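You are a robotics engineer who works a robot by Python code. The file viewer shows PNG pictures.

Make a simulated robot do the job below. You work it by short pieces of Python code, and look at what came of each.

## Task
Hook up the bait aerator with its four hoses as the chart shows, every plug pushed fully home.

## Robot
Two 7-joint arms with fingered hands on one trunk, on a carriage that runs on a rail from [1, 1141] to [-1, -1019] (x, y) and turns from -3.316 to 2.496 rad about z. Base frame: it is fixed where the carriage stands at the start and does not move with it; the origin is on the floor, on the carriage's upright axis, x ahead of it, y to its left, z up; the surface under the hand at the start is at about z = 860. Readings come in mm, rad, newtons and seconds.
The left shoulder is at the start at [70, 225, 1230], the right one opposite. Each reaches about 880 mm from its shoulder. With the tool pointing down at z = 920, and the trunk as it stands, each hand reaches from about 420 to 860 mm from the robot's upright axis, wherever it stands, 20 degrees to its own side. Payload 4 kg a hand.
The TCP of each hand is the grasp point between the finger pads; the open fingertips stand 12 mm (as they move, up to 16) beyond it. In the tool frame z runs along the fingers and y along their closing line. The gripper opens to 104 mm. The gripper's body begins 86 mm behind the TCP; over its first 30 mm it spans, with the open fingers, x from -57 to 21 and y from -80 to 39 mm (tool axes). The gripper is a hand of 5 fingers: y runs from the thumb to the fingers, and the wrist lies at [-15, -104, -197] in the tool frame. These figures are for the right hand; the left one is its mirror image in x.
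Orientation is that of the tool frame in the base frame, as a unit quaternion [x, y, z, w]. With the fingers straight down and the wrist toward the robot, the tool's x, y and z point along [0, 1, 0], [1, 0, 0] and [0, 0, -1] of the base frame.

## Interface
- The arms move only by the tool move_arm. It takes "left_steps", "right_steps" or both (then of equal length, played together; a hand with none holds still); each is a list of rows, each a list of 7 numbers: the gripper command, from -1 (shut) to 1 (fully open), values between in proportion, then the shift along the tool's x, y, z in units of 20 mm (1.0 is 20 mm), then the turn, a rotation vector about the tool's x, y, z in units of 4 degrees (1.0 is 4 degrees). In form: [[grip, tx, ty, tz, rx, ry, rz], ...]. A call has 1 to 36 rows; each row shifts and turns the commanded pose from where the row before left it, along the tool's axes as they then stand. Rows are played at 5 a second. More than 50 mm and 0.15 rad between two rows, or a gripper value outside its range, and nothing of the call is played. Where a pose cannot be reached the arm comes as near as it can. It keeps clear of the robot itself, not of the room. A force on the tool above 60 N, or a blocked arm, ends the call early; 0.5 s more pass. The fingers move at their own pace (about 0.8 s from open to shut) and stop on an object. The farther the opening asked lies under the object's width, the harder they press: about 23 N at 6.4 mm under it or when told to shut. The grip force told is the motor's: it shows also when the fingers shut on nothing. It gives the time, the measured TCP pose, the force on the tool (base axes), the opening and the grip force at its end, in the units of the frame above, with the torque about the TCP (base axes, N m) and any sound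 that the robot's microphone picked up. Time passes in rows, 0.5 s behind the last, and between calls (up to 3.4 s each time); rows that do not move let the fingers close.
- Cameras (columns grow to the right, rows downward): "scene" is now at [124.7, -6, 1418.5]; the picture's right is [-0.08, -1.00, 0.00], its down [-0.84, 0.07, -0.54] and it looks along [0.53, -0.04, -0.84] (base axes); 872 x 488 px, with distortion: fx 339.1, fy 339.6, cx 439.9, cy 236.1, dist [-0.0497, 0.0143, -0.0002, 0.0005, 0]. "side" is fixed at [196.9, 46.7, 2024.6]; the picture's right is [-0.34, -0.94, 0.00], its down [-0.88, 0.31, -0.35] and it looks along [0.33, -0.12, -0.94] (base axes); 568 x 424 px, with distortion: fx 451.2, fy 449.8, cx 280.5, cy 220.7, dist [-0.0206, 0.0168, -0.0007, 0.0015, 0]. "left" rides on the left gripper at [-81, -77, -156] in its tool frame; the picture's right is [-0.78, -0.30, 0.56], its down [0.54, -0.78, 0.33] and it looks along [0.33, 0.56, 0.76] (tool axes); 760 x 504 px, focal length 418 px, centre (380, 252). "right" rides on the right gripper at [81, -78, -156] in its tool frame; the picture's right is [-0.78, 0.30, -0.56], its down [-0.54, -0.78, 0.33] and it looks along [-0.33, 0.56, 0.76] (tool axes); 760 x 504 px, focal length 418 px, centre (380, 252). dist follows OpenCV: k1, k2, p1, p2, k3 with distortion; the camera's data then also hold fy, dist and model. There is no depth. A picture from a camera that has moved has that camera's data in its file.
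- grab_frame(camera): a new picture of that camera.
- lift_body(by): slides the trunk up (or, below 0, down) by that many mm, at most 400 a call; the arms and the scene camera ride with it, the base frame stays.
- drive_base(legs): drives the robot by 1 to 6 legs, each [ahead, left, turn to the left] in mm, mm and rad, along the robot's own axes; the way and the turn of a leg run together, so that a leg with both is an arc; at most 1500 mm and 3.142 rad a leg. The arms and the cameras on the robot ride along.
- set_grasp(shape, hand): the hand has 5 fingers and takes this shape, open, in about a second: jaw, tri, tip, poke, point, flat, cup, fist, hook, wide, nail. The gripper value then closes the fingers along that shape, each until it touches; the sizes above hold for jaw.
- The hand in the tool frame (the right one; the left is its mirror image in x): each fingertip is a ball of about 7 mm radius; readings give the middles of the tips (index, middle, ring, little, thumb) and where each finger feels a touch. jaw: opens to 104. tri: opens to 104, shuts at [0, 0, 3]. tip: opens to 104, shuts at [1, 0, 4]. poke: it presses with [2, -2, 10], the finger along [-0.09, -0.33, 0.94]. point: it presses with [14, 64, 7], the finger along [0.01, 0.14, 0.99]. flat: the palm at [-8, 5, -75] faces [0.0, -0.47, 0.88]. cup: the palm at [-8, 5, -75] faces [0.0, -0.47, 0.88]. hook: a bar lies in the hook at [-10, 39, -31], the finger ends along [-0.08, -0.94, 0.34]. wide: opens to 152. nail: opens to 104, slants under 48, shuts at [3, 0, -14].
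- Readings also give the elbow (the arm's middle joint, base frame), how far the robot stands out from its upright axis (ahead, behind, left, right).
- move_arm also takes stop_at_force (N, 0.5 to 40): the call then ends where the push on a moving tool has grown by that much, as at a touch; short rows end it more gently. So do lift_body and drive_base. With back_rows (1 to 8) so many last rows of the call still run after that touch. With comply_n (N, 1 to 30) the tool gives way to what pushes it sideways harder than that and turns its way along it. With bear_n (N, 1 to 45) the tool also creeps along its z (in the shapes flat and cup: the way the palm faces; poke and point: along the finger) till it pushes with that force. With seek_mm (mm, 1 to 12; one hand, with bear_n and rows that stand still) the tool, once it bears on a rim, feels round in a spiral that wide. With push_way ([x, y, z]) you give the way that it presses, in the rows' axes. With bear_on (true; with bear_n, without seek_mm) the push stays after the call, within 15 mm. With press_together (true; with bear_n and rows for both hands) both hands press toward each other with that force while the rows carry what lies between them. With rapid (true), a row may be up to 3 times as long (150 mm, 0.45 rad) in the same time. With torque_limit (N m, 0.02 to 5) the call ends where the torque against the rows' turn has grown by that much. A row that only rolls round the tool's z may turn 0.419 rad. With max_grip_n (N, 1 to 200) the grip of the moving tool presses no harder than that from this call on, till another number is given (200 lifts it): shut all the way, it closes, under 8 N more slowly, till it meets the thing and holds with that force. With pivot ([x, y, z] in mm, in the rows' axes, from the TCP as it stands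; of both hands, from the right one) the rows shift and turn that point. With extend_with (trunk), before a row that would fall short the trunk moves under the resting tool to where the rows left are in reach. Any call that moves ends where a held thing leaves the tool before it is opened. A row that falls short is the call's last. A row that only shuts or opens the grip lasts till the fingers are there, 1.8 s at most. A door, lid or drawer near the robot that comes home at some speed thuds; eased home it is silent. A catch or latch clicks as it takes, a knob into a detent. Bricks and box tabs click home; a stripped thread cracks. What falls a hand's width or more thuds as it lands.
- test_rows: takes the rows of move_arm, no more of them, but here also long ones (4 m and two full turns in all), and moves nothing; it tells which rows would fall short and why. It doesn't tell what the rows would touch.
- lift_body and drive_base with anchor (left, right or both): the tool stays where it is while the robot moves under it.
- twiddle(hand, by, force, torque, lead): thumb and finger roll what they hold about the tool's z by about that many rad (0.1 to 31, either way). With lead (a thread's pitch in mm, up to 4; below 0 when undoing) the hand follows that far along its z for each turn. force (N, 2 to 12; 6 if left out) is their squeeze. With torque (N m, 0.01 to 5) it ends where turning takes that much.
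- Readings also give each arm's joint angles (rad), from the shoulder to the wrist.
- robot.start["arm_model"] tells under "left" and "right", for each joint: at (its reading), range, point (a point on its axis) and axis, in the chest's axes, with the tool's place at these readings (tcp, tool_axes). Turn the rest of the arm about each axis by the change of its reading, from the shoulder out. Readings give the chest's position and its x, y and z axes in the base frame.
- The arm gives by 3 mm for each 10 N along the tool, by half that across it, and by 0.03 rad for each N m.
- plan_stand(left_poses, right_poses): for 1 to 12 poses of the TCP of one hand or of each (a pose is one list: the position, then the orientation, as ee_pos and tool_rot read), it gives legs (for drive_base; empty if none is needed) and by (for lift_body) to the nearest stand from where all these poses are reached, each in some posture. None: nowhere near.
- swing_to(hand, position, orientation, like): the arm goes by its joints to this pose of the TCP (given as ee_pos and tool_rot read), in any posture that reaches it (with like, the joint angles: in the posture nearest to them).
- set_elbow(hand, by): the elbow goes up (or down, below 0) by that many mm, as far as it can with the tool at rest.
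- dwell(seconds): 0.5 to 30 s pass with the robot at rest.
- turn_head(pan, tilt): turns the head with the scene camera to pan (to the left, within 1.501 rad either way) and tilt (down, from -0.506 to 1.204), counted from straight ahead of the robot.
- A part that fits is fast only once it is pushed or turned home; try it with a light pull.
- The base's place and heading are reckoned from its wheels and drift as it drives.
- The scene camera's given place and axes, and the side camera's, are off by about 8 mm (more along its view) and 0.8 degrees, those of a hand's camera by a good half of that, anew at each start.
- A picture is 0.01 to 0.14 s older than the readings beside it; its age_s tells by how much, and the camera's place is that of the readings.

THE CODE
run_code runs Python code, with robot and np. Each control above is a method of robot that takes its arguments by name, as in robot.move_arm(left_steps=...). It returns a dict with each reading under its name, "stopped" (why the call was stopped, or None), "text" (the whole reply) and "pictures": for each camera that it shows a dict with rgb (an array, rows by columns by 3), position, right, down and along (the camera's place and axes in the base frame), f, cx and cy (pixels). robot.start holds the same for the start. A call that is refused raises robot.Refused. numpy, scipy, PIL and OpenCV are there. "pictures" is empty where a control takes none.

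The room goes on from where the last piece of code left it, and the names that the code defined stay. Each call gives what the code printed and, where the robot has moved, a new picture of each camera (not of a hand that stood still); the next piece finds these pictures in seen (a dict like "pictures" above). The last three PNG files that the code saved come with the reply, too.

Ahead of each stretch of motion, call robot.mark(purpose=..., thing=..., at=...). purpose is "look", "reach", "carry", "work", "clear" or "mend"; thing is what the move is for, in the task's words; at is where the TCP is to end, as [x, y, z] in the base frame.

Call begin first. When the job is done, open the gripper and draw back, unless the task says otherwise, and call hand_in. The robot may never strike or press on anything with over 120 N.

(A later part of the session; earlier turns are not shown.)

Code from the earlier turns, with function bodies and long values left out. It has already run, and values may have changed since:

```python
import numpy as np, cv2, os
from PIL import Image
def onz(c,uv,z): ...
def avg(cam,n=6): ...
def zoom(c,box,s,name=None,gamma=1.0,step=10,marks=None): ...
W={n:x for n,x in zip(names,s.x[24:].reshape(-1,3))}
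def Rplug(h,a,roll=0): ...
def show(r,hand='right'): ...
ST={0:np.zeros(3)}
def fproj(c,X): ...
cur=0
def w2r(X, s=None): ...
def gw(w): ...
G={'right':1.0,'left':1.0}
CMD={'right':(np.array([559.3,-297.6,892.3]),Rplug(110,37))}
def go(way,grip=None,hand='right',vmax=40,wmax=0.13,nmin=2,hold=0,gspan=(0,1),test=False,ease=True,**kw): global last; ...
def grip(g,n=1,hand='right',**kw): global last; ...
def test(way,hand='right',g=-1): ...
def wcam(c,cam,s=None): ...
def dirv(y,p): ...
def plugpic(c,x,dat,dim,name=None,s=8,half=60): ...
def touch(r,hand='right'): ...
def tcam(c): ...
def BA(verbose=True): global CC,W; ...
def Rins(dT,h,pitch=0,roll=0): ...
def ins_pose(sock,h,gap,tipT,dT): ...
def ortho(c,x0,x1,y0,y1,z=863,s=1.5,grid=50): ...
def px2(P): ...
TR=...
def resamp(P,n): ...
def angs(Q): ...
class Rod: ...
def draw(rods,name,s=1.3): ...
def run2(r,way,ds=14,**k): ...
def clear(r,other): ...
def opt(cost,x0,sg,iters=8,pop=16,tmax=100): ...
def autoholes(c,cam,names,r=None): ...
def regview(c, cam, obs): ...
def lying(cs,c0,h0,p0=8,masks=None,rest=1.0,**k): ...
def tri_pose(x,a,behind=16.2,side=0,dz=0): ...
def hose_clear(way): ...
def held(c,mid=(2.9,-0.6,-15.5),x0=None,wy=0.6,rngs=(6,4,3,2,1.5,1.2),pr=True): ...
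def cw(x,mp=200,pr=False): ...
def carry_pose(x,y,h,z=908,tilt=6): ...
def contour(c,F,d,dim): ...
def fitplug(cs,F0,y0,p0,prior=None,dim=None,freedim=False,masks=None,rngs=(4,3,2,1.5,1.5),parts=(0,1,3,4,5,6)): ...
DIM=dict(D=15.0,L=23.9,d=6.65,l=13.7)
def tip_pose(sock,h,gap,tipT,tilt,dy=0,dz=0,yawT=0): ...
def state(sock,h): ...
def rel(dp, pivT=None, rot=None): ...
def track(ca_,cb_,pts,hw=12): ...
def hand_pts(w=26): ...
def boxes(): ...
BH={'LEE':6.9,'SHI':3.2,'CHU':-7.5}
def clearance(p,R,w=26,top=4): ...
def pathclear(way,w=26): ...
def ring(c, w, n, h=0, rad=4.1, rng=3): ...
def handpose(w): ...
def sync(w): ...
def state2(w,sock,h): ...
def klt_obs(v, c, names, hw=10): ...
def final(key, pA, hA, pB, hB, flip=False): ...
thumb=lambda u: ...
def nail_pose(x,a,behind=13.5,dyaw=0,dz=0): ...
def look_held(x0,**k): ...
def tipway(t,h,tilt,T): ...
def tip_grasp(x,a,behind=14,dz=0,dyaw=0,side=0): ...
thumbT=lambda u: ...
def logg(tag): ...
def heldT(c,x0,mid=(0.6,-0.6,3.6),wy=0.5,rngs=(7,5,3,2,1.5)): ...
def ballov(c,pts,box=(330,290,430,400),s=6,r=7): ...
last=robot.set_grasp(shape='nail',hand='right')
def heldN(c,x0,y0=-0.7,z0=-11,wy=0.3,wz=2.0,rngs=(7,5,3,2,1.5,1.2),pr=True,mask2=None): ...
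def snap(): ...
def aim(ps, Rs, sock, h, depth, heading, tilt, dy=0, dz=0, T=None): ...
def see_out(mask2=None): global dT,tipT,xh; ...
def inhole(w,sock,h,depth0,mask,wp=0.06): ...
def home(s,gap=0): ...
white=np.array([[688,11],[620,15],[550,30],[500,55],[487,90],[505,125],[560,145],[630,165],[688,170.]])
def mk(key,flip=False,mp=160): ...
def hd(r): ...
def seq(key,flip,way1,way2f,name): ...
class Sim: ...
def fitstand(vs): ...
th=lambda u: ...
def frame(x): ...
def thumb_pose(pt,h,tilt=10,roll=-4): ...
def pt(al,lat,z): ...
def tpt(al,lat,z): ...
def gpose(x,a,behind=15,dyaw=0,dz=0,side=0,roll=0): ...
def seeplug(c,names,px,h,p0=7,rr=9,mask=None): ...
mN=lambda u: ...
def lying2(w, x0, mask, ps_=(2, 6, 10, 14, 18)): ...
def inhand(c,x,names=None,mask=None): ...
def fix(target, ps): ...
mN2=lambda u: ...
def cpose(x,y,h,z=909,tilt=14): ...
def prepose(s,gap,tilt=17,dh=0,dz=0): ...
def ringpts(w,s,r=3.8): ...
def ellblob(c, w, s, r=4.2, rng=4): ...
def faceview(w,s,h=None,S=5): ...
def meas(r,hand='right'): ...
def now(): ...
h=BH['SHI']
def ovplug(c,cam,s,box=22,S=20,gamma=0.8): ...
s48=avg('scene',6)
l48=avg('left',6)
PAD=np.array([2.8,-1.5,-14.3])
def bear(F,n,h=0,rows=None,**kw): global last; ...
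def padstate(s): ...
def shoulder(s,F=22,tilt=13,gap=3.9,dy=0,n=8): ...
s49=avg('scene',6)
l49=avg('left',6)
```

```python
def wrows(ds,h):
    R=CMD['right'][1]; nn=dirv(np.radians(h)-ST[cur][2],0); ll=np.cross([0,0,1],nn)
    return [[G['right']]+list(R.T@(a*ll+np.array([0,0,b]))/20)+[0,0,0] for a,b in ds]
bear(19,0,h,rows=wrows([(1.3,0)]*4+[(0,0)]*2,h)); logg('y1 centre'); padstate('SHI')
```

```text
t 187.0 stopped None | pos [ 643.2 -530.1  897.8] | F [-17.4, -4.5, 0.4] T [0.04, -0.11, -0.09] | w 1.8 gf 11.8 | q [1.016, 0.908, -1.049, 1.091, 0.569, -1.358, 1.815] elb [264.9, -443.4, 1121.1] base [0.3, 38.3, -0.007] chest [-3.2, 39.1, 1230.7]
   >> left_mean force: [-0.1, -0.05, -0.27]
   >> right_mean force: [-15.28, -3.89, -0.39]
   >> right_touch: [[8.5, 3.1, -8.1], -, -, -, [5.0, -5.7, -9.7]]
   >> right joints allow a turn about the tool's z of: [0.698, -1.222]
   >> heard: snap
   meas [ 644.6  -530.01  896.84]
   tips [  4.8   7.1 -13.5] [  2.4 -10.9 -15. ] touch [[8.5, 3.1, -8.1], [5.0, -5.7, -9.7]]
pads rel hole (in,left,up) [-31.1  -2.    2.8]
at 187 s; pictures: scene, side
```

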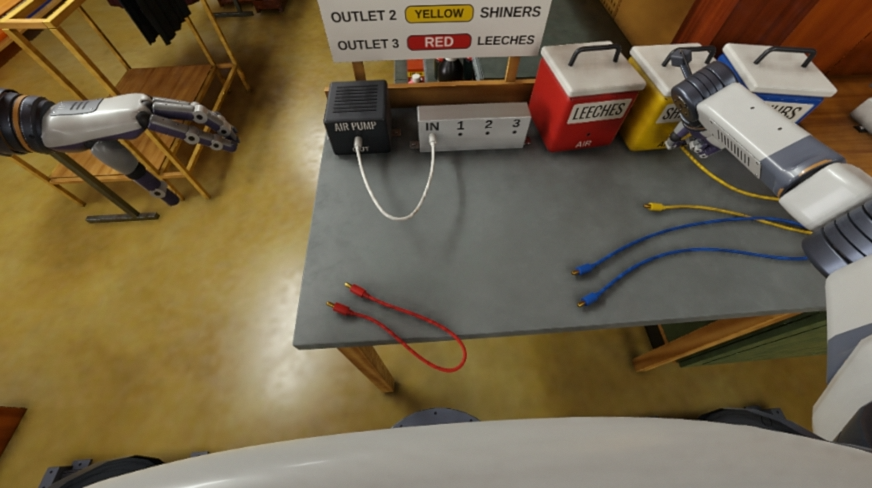

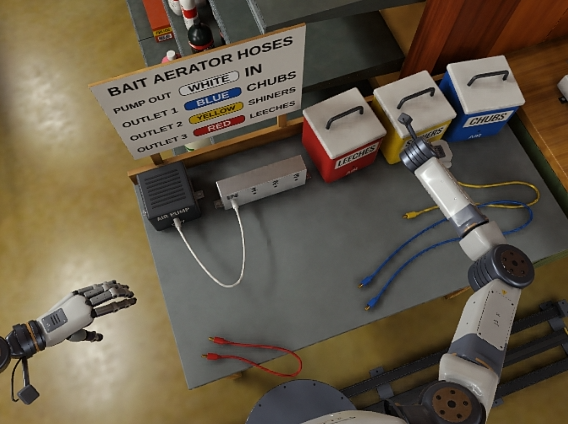

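```python
def pull(s,back=3.5):
    h=BH.get(s,0); nn=dirv(np.radians(h)-ST[cur][2],0); ll=np.cross([0,0,1],nn); F=np.array(last['right_ft_force']); p,R=CMD['right']; pm,_=meas(last)
    dp=nn*((F@nn)/3.5-back-1.5)+ll*(F@ll)/2.5
    go([(p+dp,R)],vmax=3.5,nmin=3,hold=2); print('   pull',round(np.array(last['right_mean force'])@nn,1),'N, hand moved',round((meas(last)[0]-pm)@nn,1))
    CMD['right']=(meas(last)[0]-nn*(np.array(last['right_mean force'])@nn)/3.5,R)
robot.mark(purpose='work',thing='yellow hose plug',at=[641,-530,897])
pull('SHI'); logg('y1 pull'); padstate('SHI')
p,R=CMD['right']; hov=np.array([368,158,895.]); Rh=Rplug(66,16)
way=[(p+[-3,0,20],R),((605,-525,945),Rplug(6,17)),((480,-200,950),Rplug(35,17)),((385,110,925),Rplug(62,16)),(hov,Rh)]
print(test(way+[(hov-[0,0,38],Rplug(70,12))],g=gw(30)))
print(test(way[:-1]+[((395,142,915),Rplug(60,10,-4)),((395,142,877),Rplug(60,10,-4))],g=gw(99)))
```

```text
t 188.4 stopped None | pos [ 643.5 -526.6  898.8] | F [-1.0, -4.3, -0.2] T [0.05, -0.01, -0.08] | w 1.7 gf 12.0 | q [1.004, 0.923, -1.04, 1.124, 0.571, -1.361, 1.826] elb [260.7, -450.6, 1123.7] base [0.3, 38.3, -0.007] chest [-0.3, 37.1, 1231.2]
   >> left_mean force: [-0.25, 0.35, -0.23]
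   >> right_mean force: [-0.89, -4.04, -0.11]
   >> right_touch: [[7.4, 2.8, -9.1], -, -, -, [5.3, -5.1, -10.7]]
   >> right joints allow a turn about the tool's z of: [0.873, -1.222]
   meas [ 643.8 -526.9  897.5] err [4.1 4.7 0.6] [ 0.15 -0.19 -0.05]
   pull -1.2 N, hand moved -0.6
   tips [  4.3   8.4 -13.1] [  2.4 -10.9 -15. ] touch [[7.4, 2.8, -9.1], [5.3, -5.1, -10.7]]
pads rel hole (in,left,up) [-31.7   1.1   3.4]
every row is in reach
every row is in reach
at 188 s; pictures: scene, side
```

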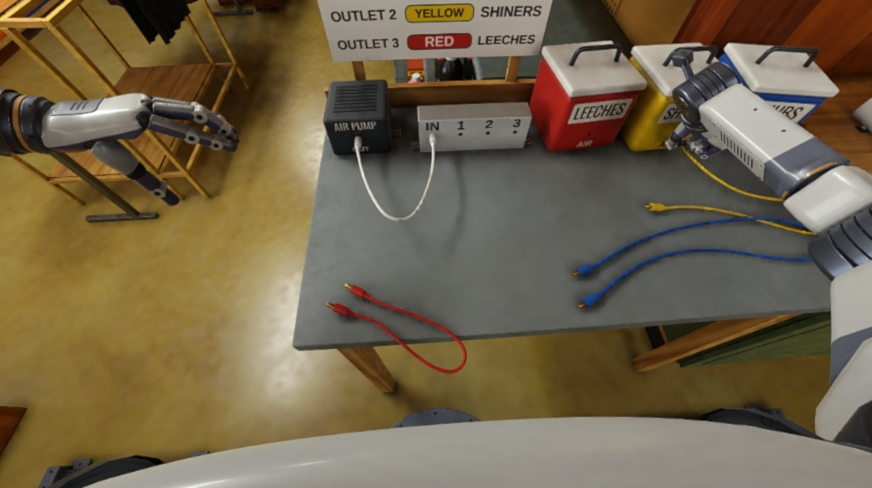

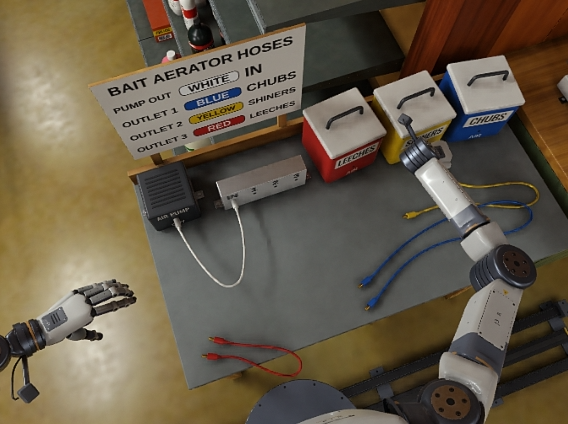

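```python
p,R=CMD['right']; nn=dirv(np.radians(h),0); ll=np.cross([0,0,1],nn)
go([(p-4.5*nn-3*ll+[0,0,-0.3],R)],vmax=2,nmin=3,hold=2); logg('y1 pull'); v=padstate('SHI'); Fp=np.array(last['right_mean force'])@nn; print('pull',Fp)
if Fp>1.0:
    CMD['right']=(meas(last)[0]-nn*Fp/1.7,R); p=meas(last)[0]
    robot.mark(purpose='clear',thing='yellow hose plug',at=[605,-525,945])
    go([(p,R)],grip=gw(22),nmin=2,gspan=(0,0.5),max_grip_n=10)
    go([(p+[-3,0,20],R),((600,-522,940),Rplug(6,18))],vmax=18); c50=snap()
    robot.mark(purpose='reach',thing='red hose plug',at=hov.tolist())
    go([((480,-200,950),Rplug(35,17)),((385,110,925),Rplug(62,16)),(hov,Rh)],grip=gw(30),vmax=42)
    zoom(c50,(160,240,360,400),6,'r.png',step=20)
```

```text
t 189.9 stopped None | pos [ 641.3 -526.9  897.3] | F [6.7, -0.8, 0.3] T [0.04, 0.11, -0.04] | w 1.7 gf 12.0 | q [0.997, 0.934, -1.037, 1.136, 0.574, -1.358, 1.824] elb [259.2, -450.6, 1122.2] base [0.3, 38.3, -0.007] chest [-0.4, 39.5, 1230.5]
   >> left_mean force: [0.02, 0.0, 0.01]
   >> right_mean force: [5.57, -0.86, -0.17]
   >> right_touch: [[6.2, 3.2, -9.2], -, -, -, [6.5, -5.1, -10.0]]
   >> right joints allow a turn about the tool's z of: [0.873, -1.222]
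   meas [ 641.9 -527.2  896.7] err [ 2.1  3.  -0.5] [ 0.15 -0.2   0.23]
   tips [  4.3   8.4 -13.1] [  3.1  -9.4 -14.6] touch [[6.2, 3.2, -9.2], [6.5, -5.1, -10.0]]
pads rel hole (in,left,up) [-33.6   1.    2.7]
pull 5.496441192527274
t 190.8 stopped None | pos [ 641.7 -526.8  897.4] | F [0.2, 0.1, 0.1] T [0.01, 0.03, 0.0] | w 23.0 gf 0.1 | q [0.998, 0.929, -1.038, 1.127, 0.572, -1.358, 1.822] elb [257.9, -448.1, 1122.5] base [0.3, 38.3, -0.007] chest [-0.3, 39.2, 1231.5]
   >> right joints allow a turn about the tool's z of: [0.873, -1.222]
   meas [ 642.9 -527.   896.9] err [1.  0.2 0.2] [ 0.13 -0.13  0.17]
t 192.5 stopped None | pos [ 600.5 -523.7  941.5] | F [0.3, -1.6, 0.7] T [-0.02, -0.01, 0.02] | w 22.2 gf 0.1 | q [0.913, 1.14, -0.977, 1.466, 0.616, -1.379, 1.908] elb [203.7, -486.1, 1145.9] base [0.3, 38.3, -0.007] chest [-0.6, 39.2, 1231.5]
   >> right joints allow a turn about the tool's z of: [1.571, -1.222]
   meas [ 601.3 -523.3  940.6] err [ 1.3 -1.3  0.6] [-0.03  0.07  0.12]
t 196.7 stopped None | pos [368.5 156.4 897.2] | F [-0.2, -0.1, -0.3] T [0.01, -0.04, -0.02] | w 29.1 gf 0.0 | q [1.11, -0.026, -1.751, 1.984, 0.449, -1.937, 2.419] elb [371.0, -157.8, 1078.5] base [0.3, 38.3, -0.007] chest [-0.6, 39.3, 1231.6]
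   >> right joints allow a turn about the tool's z of: [0.524, -4.363]
   meas [368.4 157.3 895.5] err [ 0.4 -0.7  0.5] [ 0.17 -0.18  0.23]
at 197 s; pictures: scene, right, side, r.png
```

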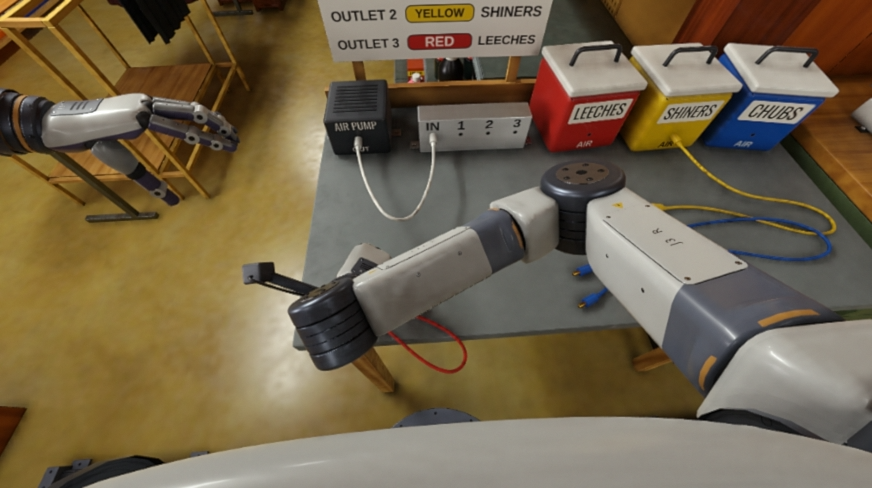

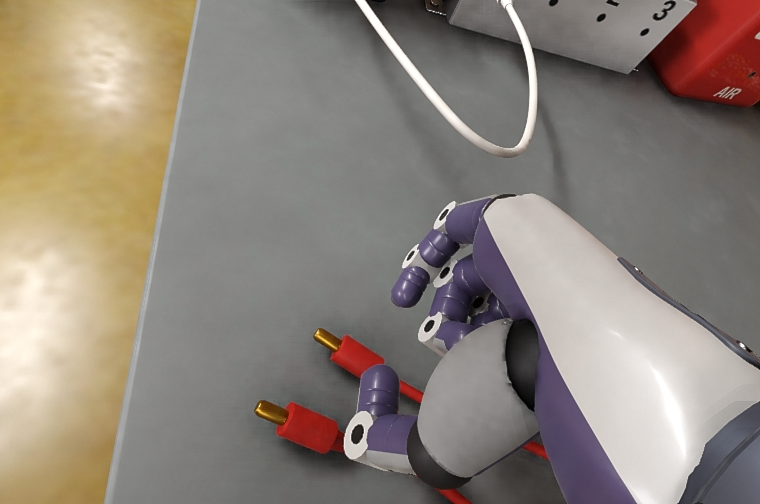

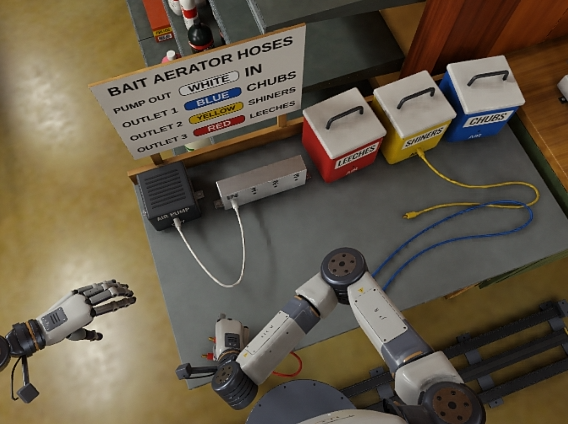

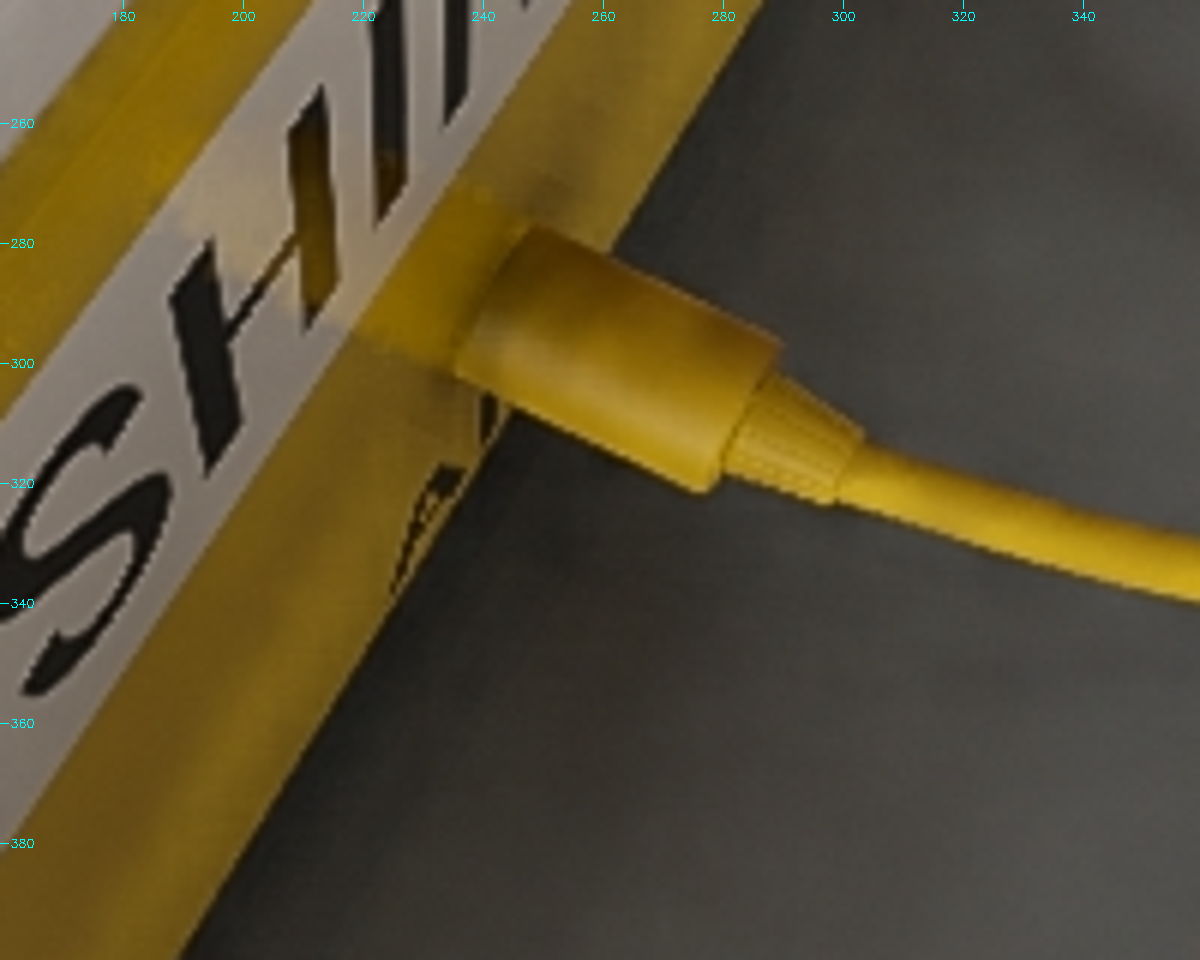

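```python
x,pic0=inhole(wcam(c50,'right'),'SHI',4,13.7,lambda u:u[:,0]>0,wp=0.3)
c51=avg('right',4); w51=regview(c51,'right',autoholes(c51,'right',['2','3'],8))
def guess(w,px,h,p=6):
    d_=dirv(*np.radians([h,p])); return np.r_[onz(w,px,869)+12*d_,np.radians([h,p])]
xr1,p1=lying2(w51,guess(w51,(359,358),60),lambda u:((u[:,0]-379)**2+(u[:,1]-384)**2>22**2),ps_=(2,8,14))
xr2,p2=lying2(w51,guess(w51,(308,428),69),None,ps_=(2,8,14))
Image.fromarray(np.vstack([p1,p2])).save('p.png')
d,l=frame(xr1); print('r2 face rel r1 face',(xr2[:3]-xr1[:3])@np.c_[d,l])
```

```text
gap to the face 1.0 heading,pitch [5.  2.9]
right {'2': [-0.6, 0.3], '3': [-0.6, 0.2]}
  reg right [ 0.22 -0.07 -0.16] [0.01 0.02 0.01]
2 -> [373.3 170.8 869.2] [58.7  6.3] rms 0.28 (np.int64(70), np.int64(10))
8 -> [373.1 170.9 869.7] [59.2  7.6] rms 0.27 (np.int64(70), np.int64(10))
14 -> [373. 171. 870.] [59.5  8.2] rms 0.25 (np.int64(70), np.int64(10))
2 -> [340.  197.7 872.5] [67.7 15.2] rms 0.20 (np.int64(83), np.int64(10))
8 -> [340.  197.7 872.6] [67.8 15.4] rms 0.20 (np.int64(83), np.int64(10))
14 -> [340.  197.7 872.6] [67.8 15.5] rms 0.20 (np.int64(83), np.int64(10))
r2 face rel r1 face [ 6.3  41.99]
at 197 s; pictures: p.png
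```

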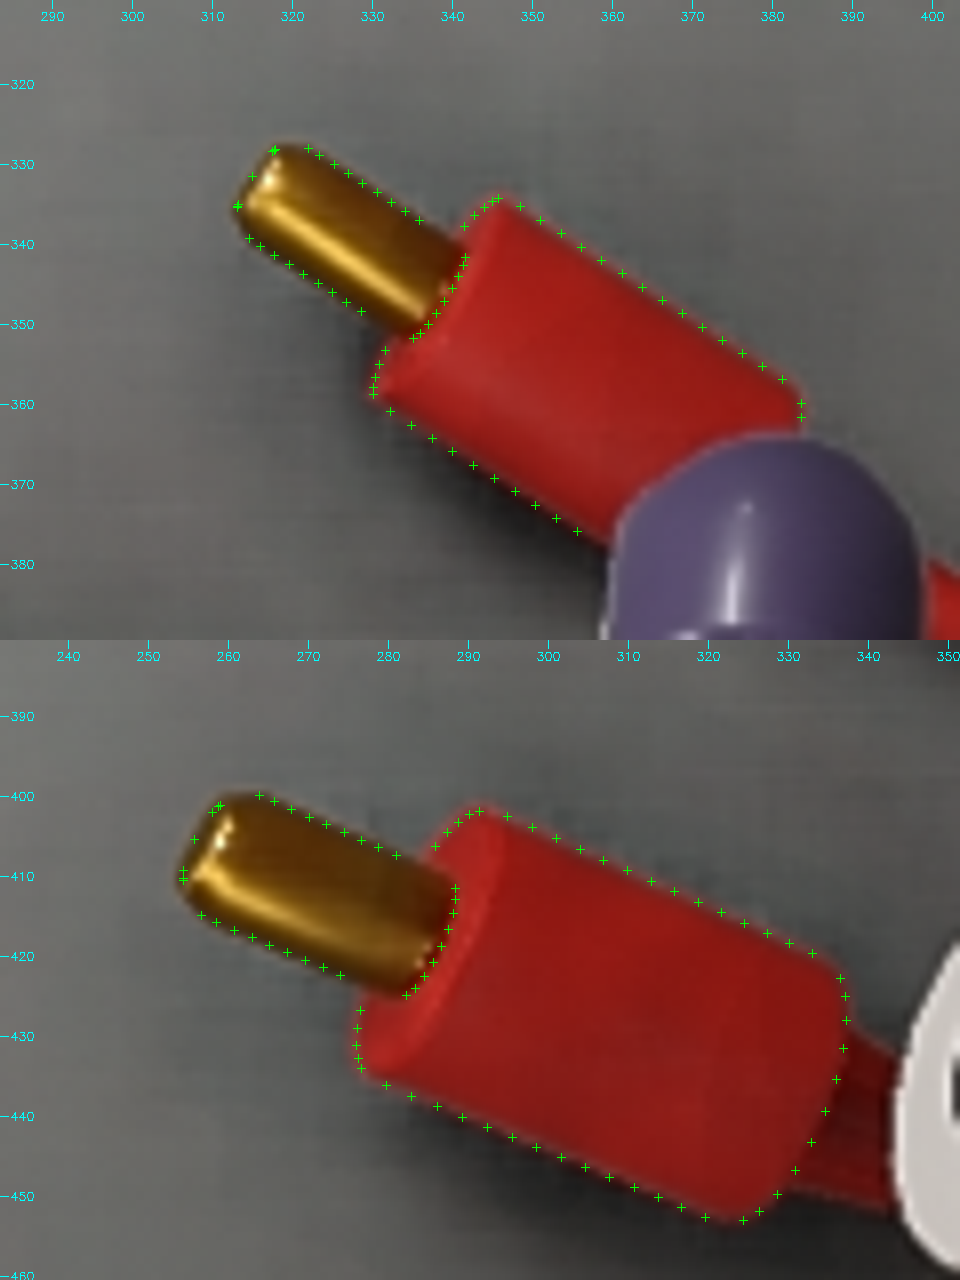

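```python
def omap(name='o.png'):
    sd=avg('side',6); sc=avg('scene',6)
    a=ortho(wcam(sd,'side'),200,780,-900,300,s=1.3); b=ortho(wcam(sc,'scene'),200,780,-900,300,s=1.3)
    Image.fromarray(np.vstack([a,b])).save(name); return sd,sc
sd51,sc51=omap()
def redsim(way,mp=160,K=1e7):
    r=Rod(TR['r'],None,K=K,mp=mp,n=24); run2(r,way,ds=10); A=np.concatenate([t[6:] for t in r.traj])
    wh=resamp(white,40); bl=resamp(np.array([[338,-185],[360,-218],[405,-293],[440,-350],[470,-410.]]),20)
    dist=lambda B:np.sqrt(((A[:,None]-B[None])**2).sum(2).min())
    return r,dist(wh),dist(bl),A[:,0].min()
for way in ([(430,110,25),(480,-10,-15),(600,-150,-25),(630,-300,-5),home('LEE',40),home('LEE')],
            [(395,100,25),(430,-40,-10),(590,-130,-15),(635,-290,0),home('LEE',40),home('LEE')],
            [(390,90,35),(440,-50,10),(600,-130,0),(635,-290,5),home('LEE',40),home('LEE')],
            [(385,80,25),(440,-70,0),(610,-140,-10),(635,-290,5),home('LEE',40),home('LEE')]):
    r,a,b,m=redsim(way); print('white %.0f blue %.0f minx %.0f bend %.1f'%(a,b,m,np.abs(r.M).max()),r.Q[-1].round(0),round(hd(r)))
```

```text
white 3 blue 2 minx 224 bend 4.6 [ 597. -173.] 59
white 2 blue 1 minx 188 bend 4.5 [ 589. -168.] 62
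white 7 blue 2 minx 191 bend 4.2 [ 580. -164.] 65
white 4 blue 1 minx 179 bend 4.4 [ 586. -167.] 63
at 197 s; pictures: o.png
```

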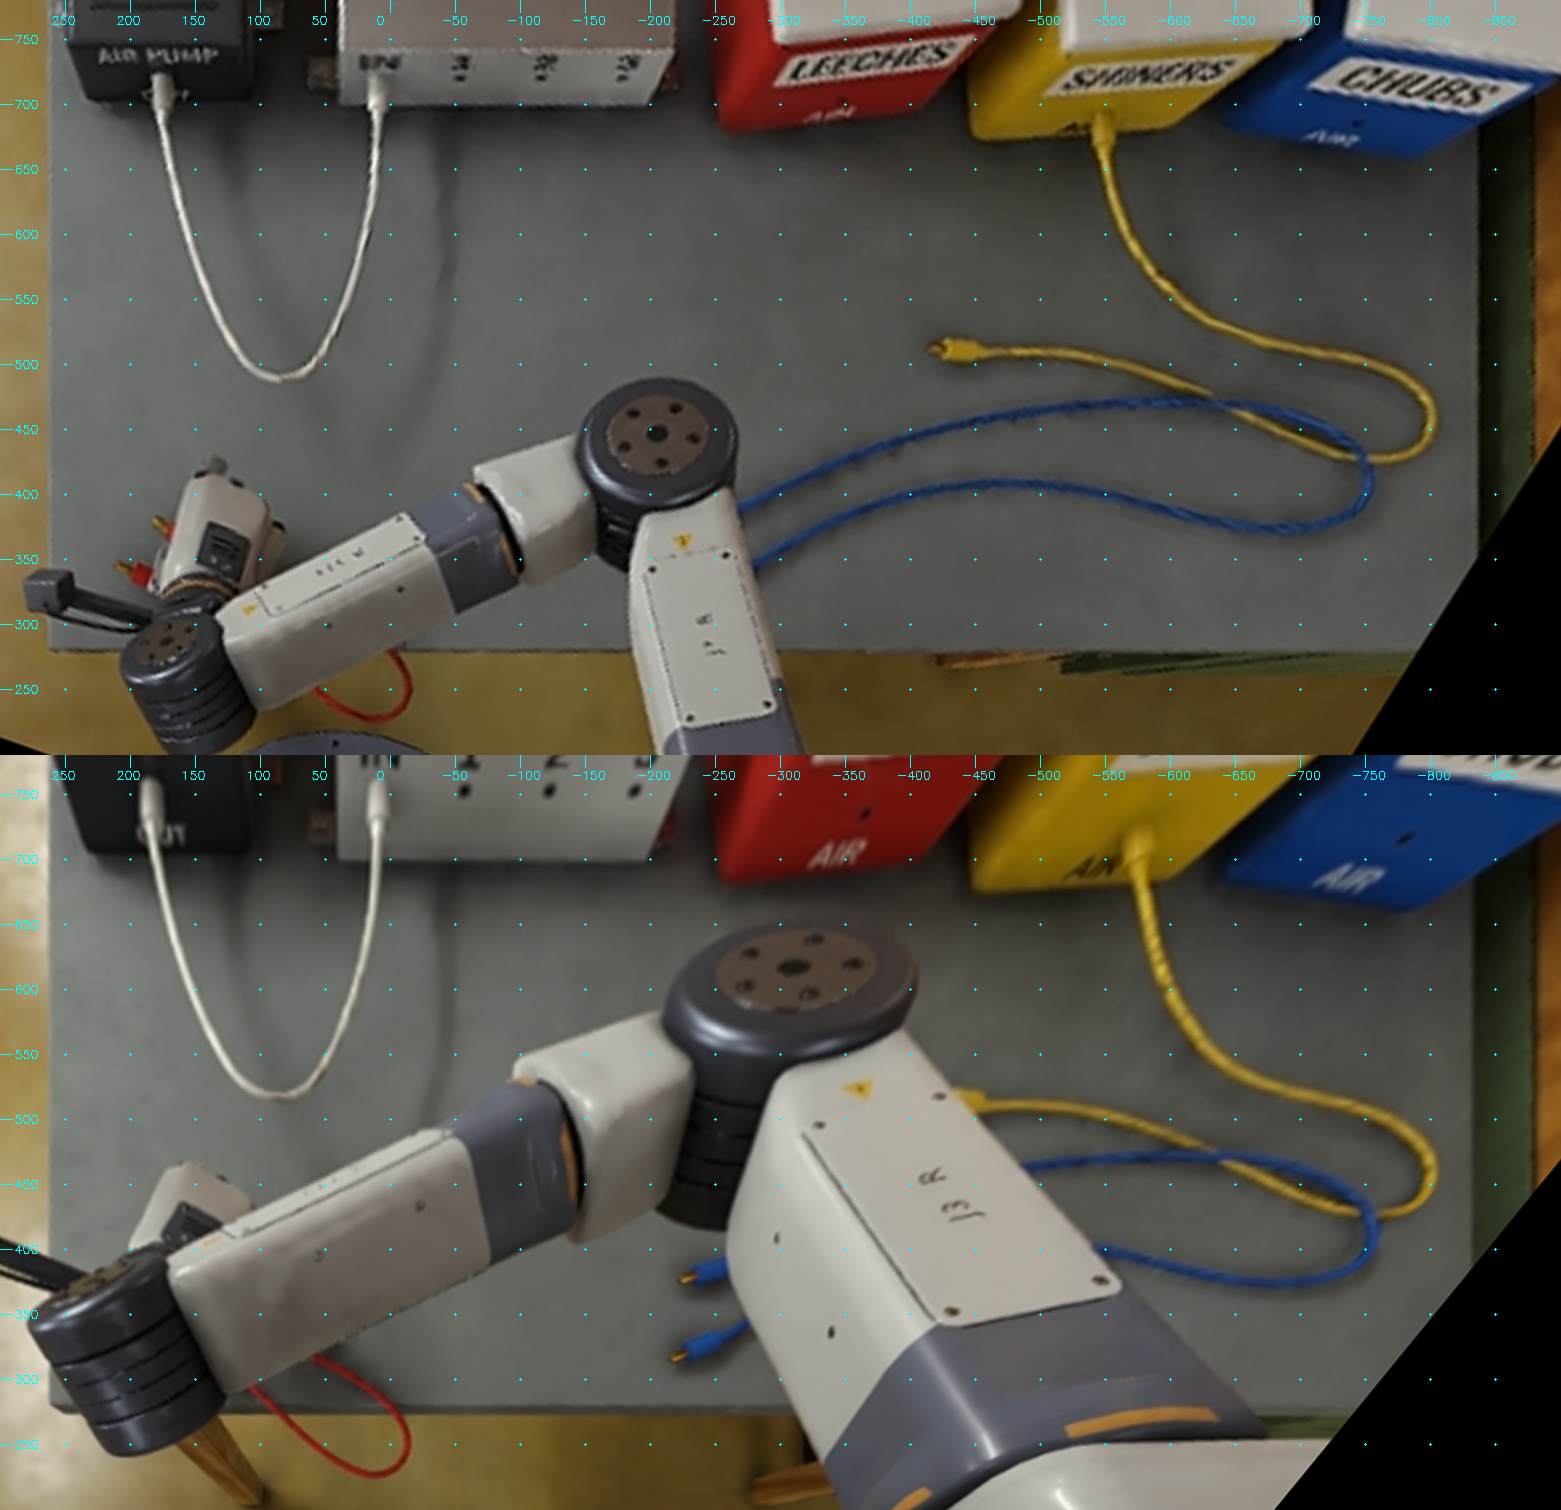

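```python
ps,Rs=handpose(w51); ps=(ps+now()[0])/2
pg,Rg=fix(gpose(xr1,15,14.5,dyaw=16,roll=4,side=0.5,dz=-0.7),ps)
robot.mark(purpose='reach',thing='red hose plug',at=pg.round(0).tolist())
go([(pg+[0,0,14],Rg),(pg,Rg)],grip=gw(26),gspan=(0,0.5),vmax=8,wmax=0.06,hold=1)
c52=avg('right',2)
xr1,s_,a,xh,pic=inhand(c52,xr1,None,mN2); Image.fromarray(np.vstack([pic,zoom(c52,(290,340,450,500),6)])).save('p.png'); print(now()[0])
```

```text
t 198.4 stopped None | pos [364.2 158.1 857.7] | F [-0.2, -0.8, -0.8] T [0.01, 0.02, -0.02] | w 26.1 gf 0.0 | q [1.103, 0.052, -1.805, 1.967, 0.442, -1.709, 2.292] elb [371.3, -184.6, 1073.3] base [0.3, 38.3, -0.007] chest [-0.5, 39.3, 1231.6]
   >> right joints allow a turn about the tool's z of: [0.873, -4.538]
   meas [364.8 157.4 856.9] err [-1.4 -1.5  1.3] [ 0.09 -0.04  0.42]
8.231257445733085 -> [372.1 169.7 870.6] [60.  8.] rms 0.26 (np.int64(78), np.int64(10))
behind 15.4 axis at pads [  2.8  -1.1 -10.7] dir [15.2  5.4] hand [364.7 156.5 857.4]
[365.15 157.48 856.94]
at 198 s; pictures: scene, right, side, p.png
```

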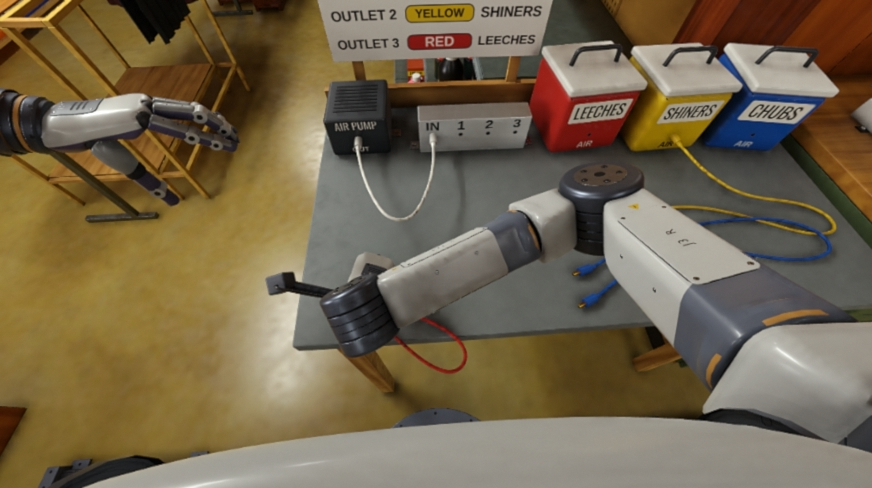

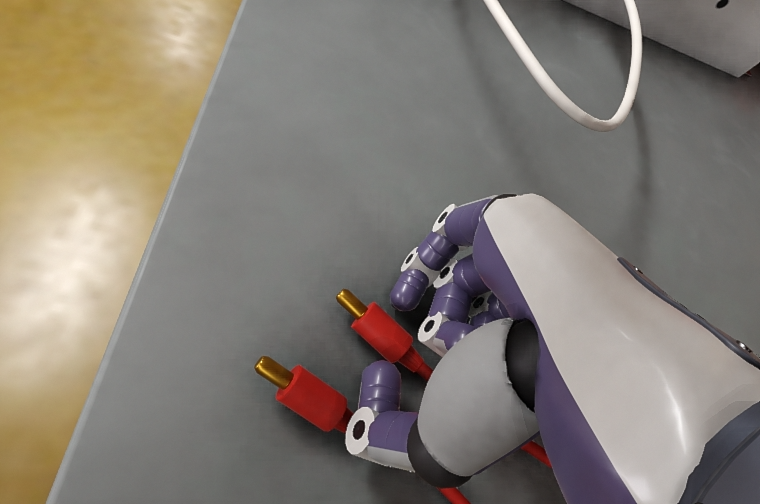

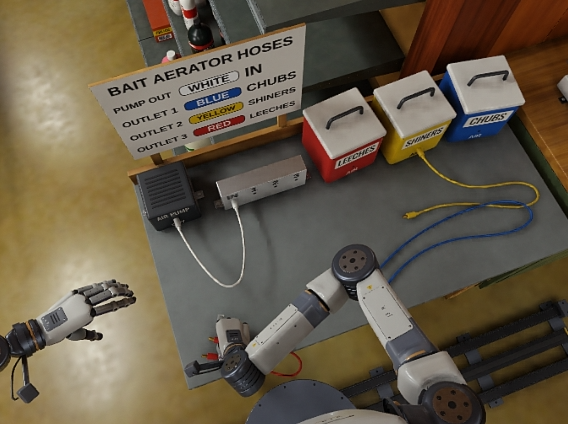

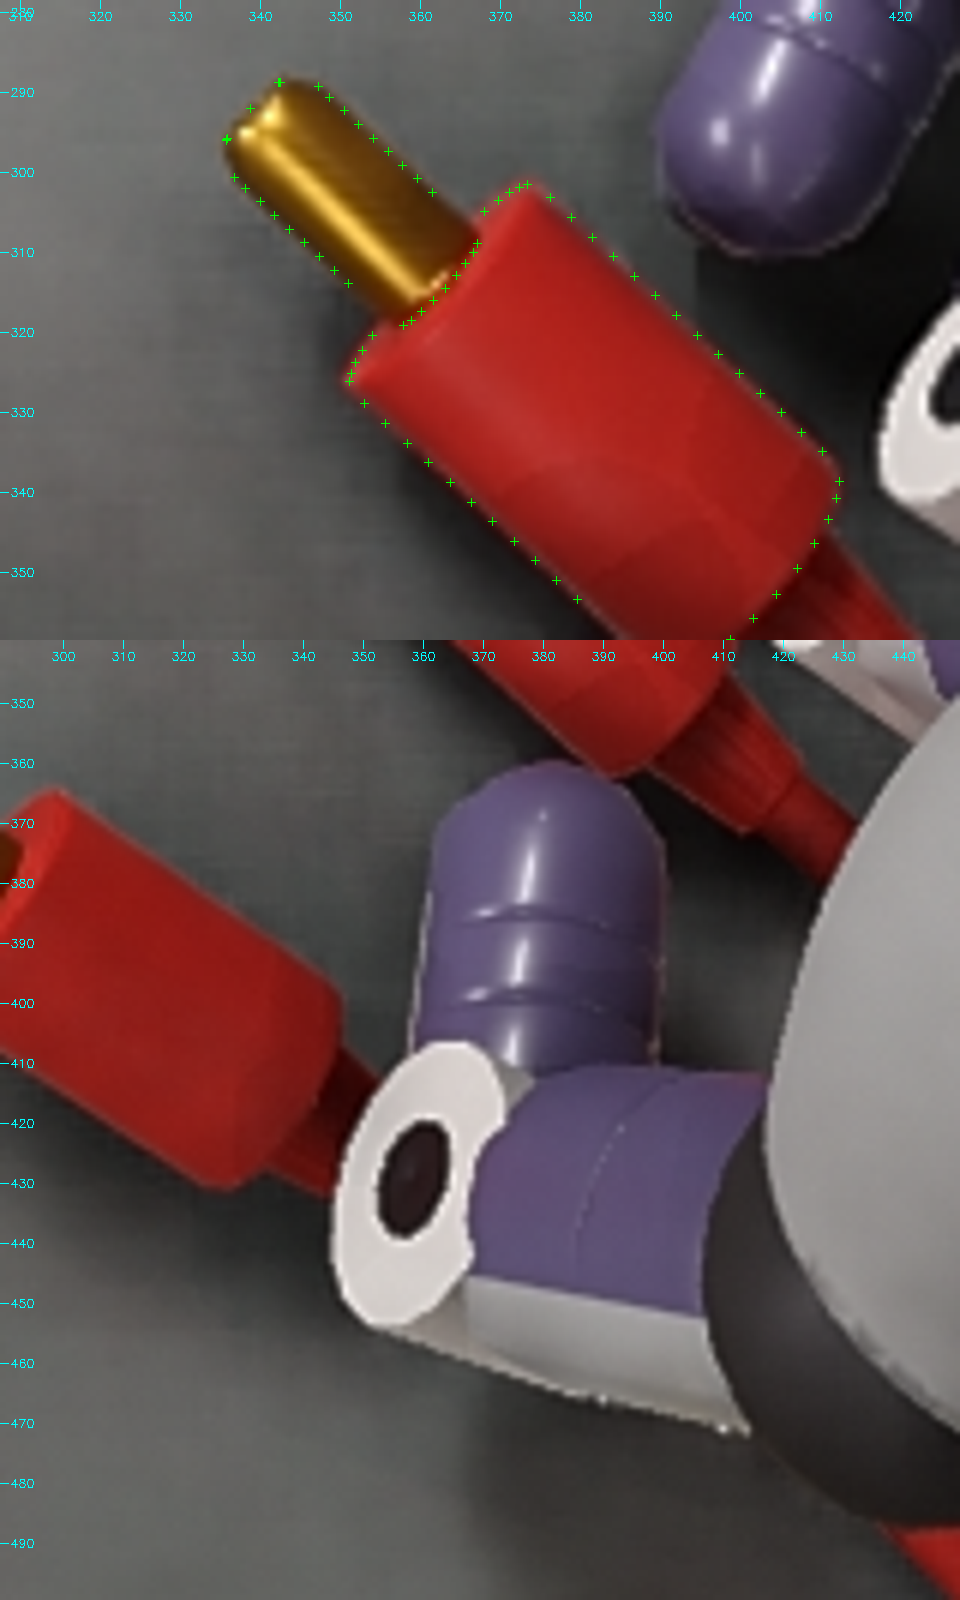

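```python
grip(-1,3,max_grip_n=10); logg('r1 shut')
xh[3]=np.radians(7)
xh,tipT,dT,pic=heldN(snap(),xh,y0=-1.8,z0=-10.3,wy=1,wz=3,rngs=(6,4,2,1.2)); Image.fromarray(pic).save('p.png')
tz=np.mean([t[2] for t in touch(last)]); print(tz)
p,R=CMD['right']
dT=dirv(0,np.radians(9)); tipT=np.array([2.8,-2,-9.5])+28.7*dT
way=[(p+[0,0,14],Rplug(68,15,2)),cpose(398,100,32,900),cpose(442,-40,0,907),cpose(590,-145,-10,909),cpose(615,-290,3,909,16),prepose('LEE',40)]
pathclear(way,12)
if -13<tz<-8.8 and 6<last['right_grip_width']<11:
    robot.mark(purpose='carry',thing='red hose plug',at=way[-1][0].round(0).tolist())
    go(way,vmax=24,wmax=0.1); logg('r1 carried')
```

```text
t 200.4 stopped None | pos [364.2 158.  857.7] | F [-0.3, 0.3, -0.4] T [0.02, 0.01, -0.02] | w 9.0 gf 9.7 | q [1.103, 0.052, -1.803, 1.967, 0.442, -1.71, 2.292] elb [371.3, -184.6, 1073.3] base [0.3, 38.3, -0.007] chest [-0.5, 39.3, 1231.6]
   >> left_mean force: [0.04, -0.01, -0.14]
   >> right_mean force: [0.06, -0.02, 0.0]
   >> right_touch: [[3.4, 6.2, -10.0], -, -, -, [0.1, -8.9, -10.2]]
   >> right joints allow a turn about the tool's z of: [0.873, -4.538]
   tips [2.4, 11.1, -14.8] [1.7, -13.9, -14.8]
   tips [  2.4  11.1 -14.8] [  1.7 -13.9 -14.8] touch [[3.4, 6.2, -10.0], [0.1, -8.9, -10.2]]
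held: axis at pads [  2.8  -2.4 -11.3] behind 15.7 yaw,tilt [13.2 17.9] tip [30.1  4.1 -2.2]
-10.1
min clearance (('LEElid', (np.float64(36.9), [88.0, -86.0, -168.0])), array([ 617., -337.,  895.]))
32 rows: right hand would fall short: row 9, 10, 11, 12, 13, 14 (row 9: joint 6, 7 at its end (1 is at the shoulder); short by 8.0 mm and 0.052 rad; another posture of the arm reaches the last pose; with extend_with the robot looks for a place from which the rows are in reach)
right fingertips at the last pose, as now bent (base frame): [[617.0, -354.0, 910.0], [593.0, -342.0, 947.0], [574.0, -341.0, 948.0], [562.0, -342.0, 950.0], [613.0, -329.0, 911.0]]
   tips [  2.4  11.1 -14.8] [  1.7 -13.9 -14.8] touch [[3.4, 6.2, -10.0], [0.1, -8.9, -10.2]]
at 200 s; pictures: scene, right, side, p.png
```

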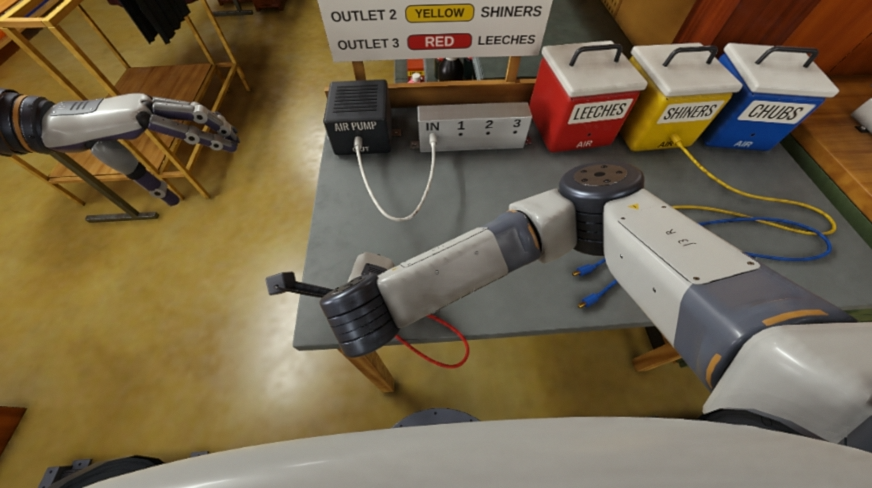

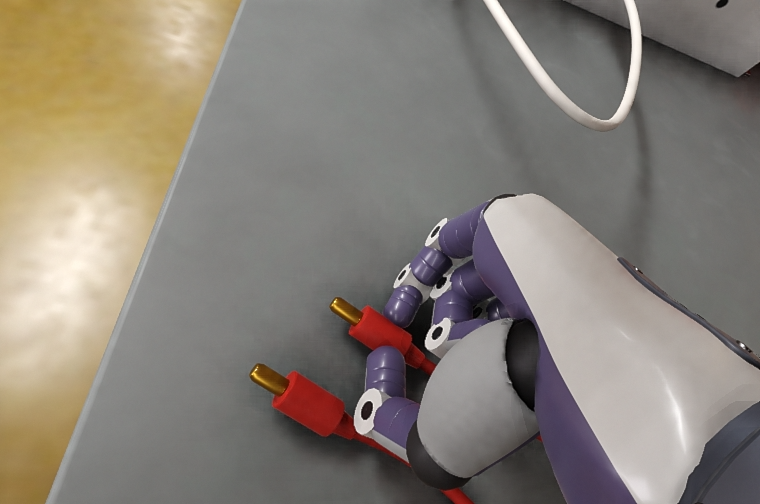

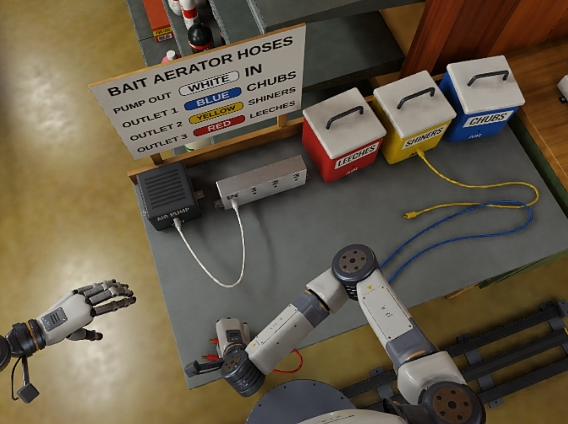

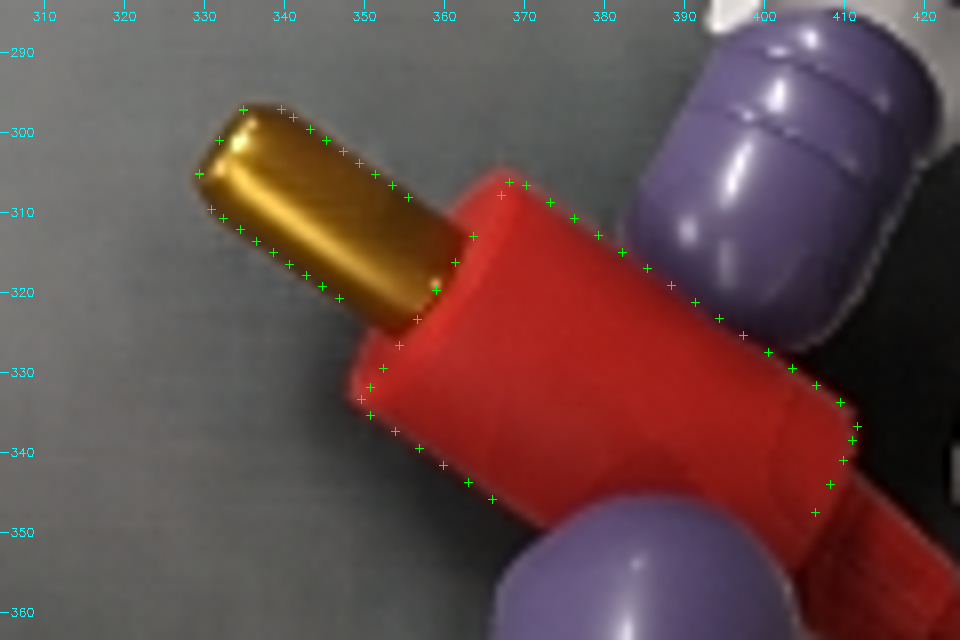

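```python
def heldM(c,x0,y0=-2,z0=-9.8,wy=0.5,wz=1.5,tilts=(-4,3,9,15),mask2=None):
    tc=tcam(c); m1=lambda u:((u[:,0]-385)**2+(u[:,1]-363)**2>23**2)&((u[:,0]-438)**2+(u[:,1]-333)**2>19**2)&(u[:,0]<424)
    mask=m1 if mask2 is None else (lambda u:m1(u)&mask2(u)); out=[]
    def at(x):
        d=dirv(*x[3:5]); s=(x[0]-2.8)/d[0]; return x[:3]-s*d,s
    for t in tilts:
        def prior(x,wp):
            a,s=at(x); return np.r_[(a[1]-y0)/wy,(a[2]-z0)/wz,x[3]/0.3,(x[4]-np.radians(t))/wp]
        a,s=at(x0); F=a+s*dirv(x0[3],np.radians(t))
        x,dat,dm=fitplug([tc],F,x0[3],np.radians(t),prior=lambda x:prior(x,0.003),masks=[mask],rngs=(7,4,2),parts=(0,1,3,4))
        x,dat,dm=fitplug([tc],x[:3],x[3],x[4],prior=lambda x:prior(x,0.3),masks=[mask],rngs=(1.5,1.2,1.2))
        E,n,ok,sg=dat[0]; P_,T_,I_=contour(tc,x[:3],dirv(*x[3:5]),dm); r=((fproj(tc,P_)-E)*n).sum(1)[ok]
        out.append((np.sqrt((r**2).mean())-0.004*ok.sum(),x,dat)); 
    print('  starts',[(round(np.degrees(o[1][4]),1),round(o[0],2)) for o in out])
    _,x,dat=min(out,key=lambda o:o[0]); d=dirv(*x[3:5]); tip=x[:3]+DIM['l']*d; a,s=at(x)
    print('held: axis at pads',a.round(1),'behind %.1f'%s,'yaw,tilt',np.degrees(x[3:5]).round(1),'tip',tip.round(1))
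    return x,tip,d,plugpic(tc,x,dat[0],DIM)
p,R=CMD['right']
for hs in [(48,22,3),(52,30,8),(56,38,12)]:
    way=[(p+[0,0,14],Rplug(70,15,2)),cpose(400,95,hs[0],900),cpose(445,-40,hs[1],907),cpose(585,-150,hs[2],909),cpose(615,-290,5,909,16),prepose('LEE',40)]
    t=test(way); print(hs,t)
    if 'every row' in t: break
pathclear(way,12)
if 'every row' in t:
    robot.mark(purpose='carry',thing='red hose plug',at=way[-1][0].round(0).tolist())
    go(way,vmax=24,wmax=0.1); logg('r1 carried')
```

```text
(48, 22, 3) every row is in reach
min clearance (('LEElid', (np.float64(37.0), [88.0, -86.0, -168.0])), array([ 617., -337.,  895.]))
t 206.4 stopped None | pos [ 618.2 -343.3  896.2] | F [-0.4, 0.2, 0.4] T [0.02, -0.02, -0.05] | w 9.0 gf 9.6 | q [1.393, 0.883, -1.77, 1.587, 0.763, -1.461, 2.438] elb [294.2, -436.7, 1185.9] base [0.3, 38.3, -0.007] chest [-0.4, 39.3, 1232.0]
   >> right_touch: [[1.9, 5.9, -9.0], -, -, -, [-0.5, -9.3, -10.4]]
   >> right joints allow a turn about the tool's z of: [1.222, -6.283]
   meas [ 619.1 -342.9  894.9] err [ 2.1 -1.4  0.2] [ 0.19 -0.21  0.23]
   tips [  2.4  11.1 -14.8] [  2.7 -14.2 -15.9] touch [[1.9, 5.9, -9.0], [-0.5, -9.3, -10.4]]
at 207 s; pictures: scene, right, side
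```

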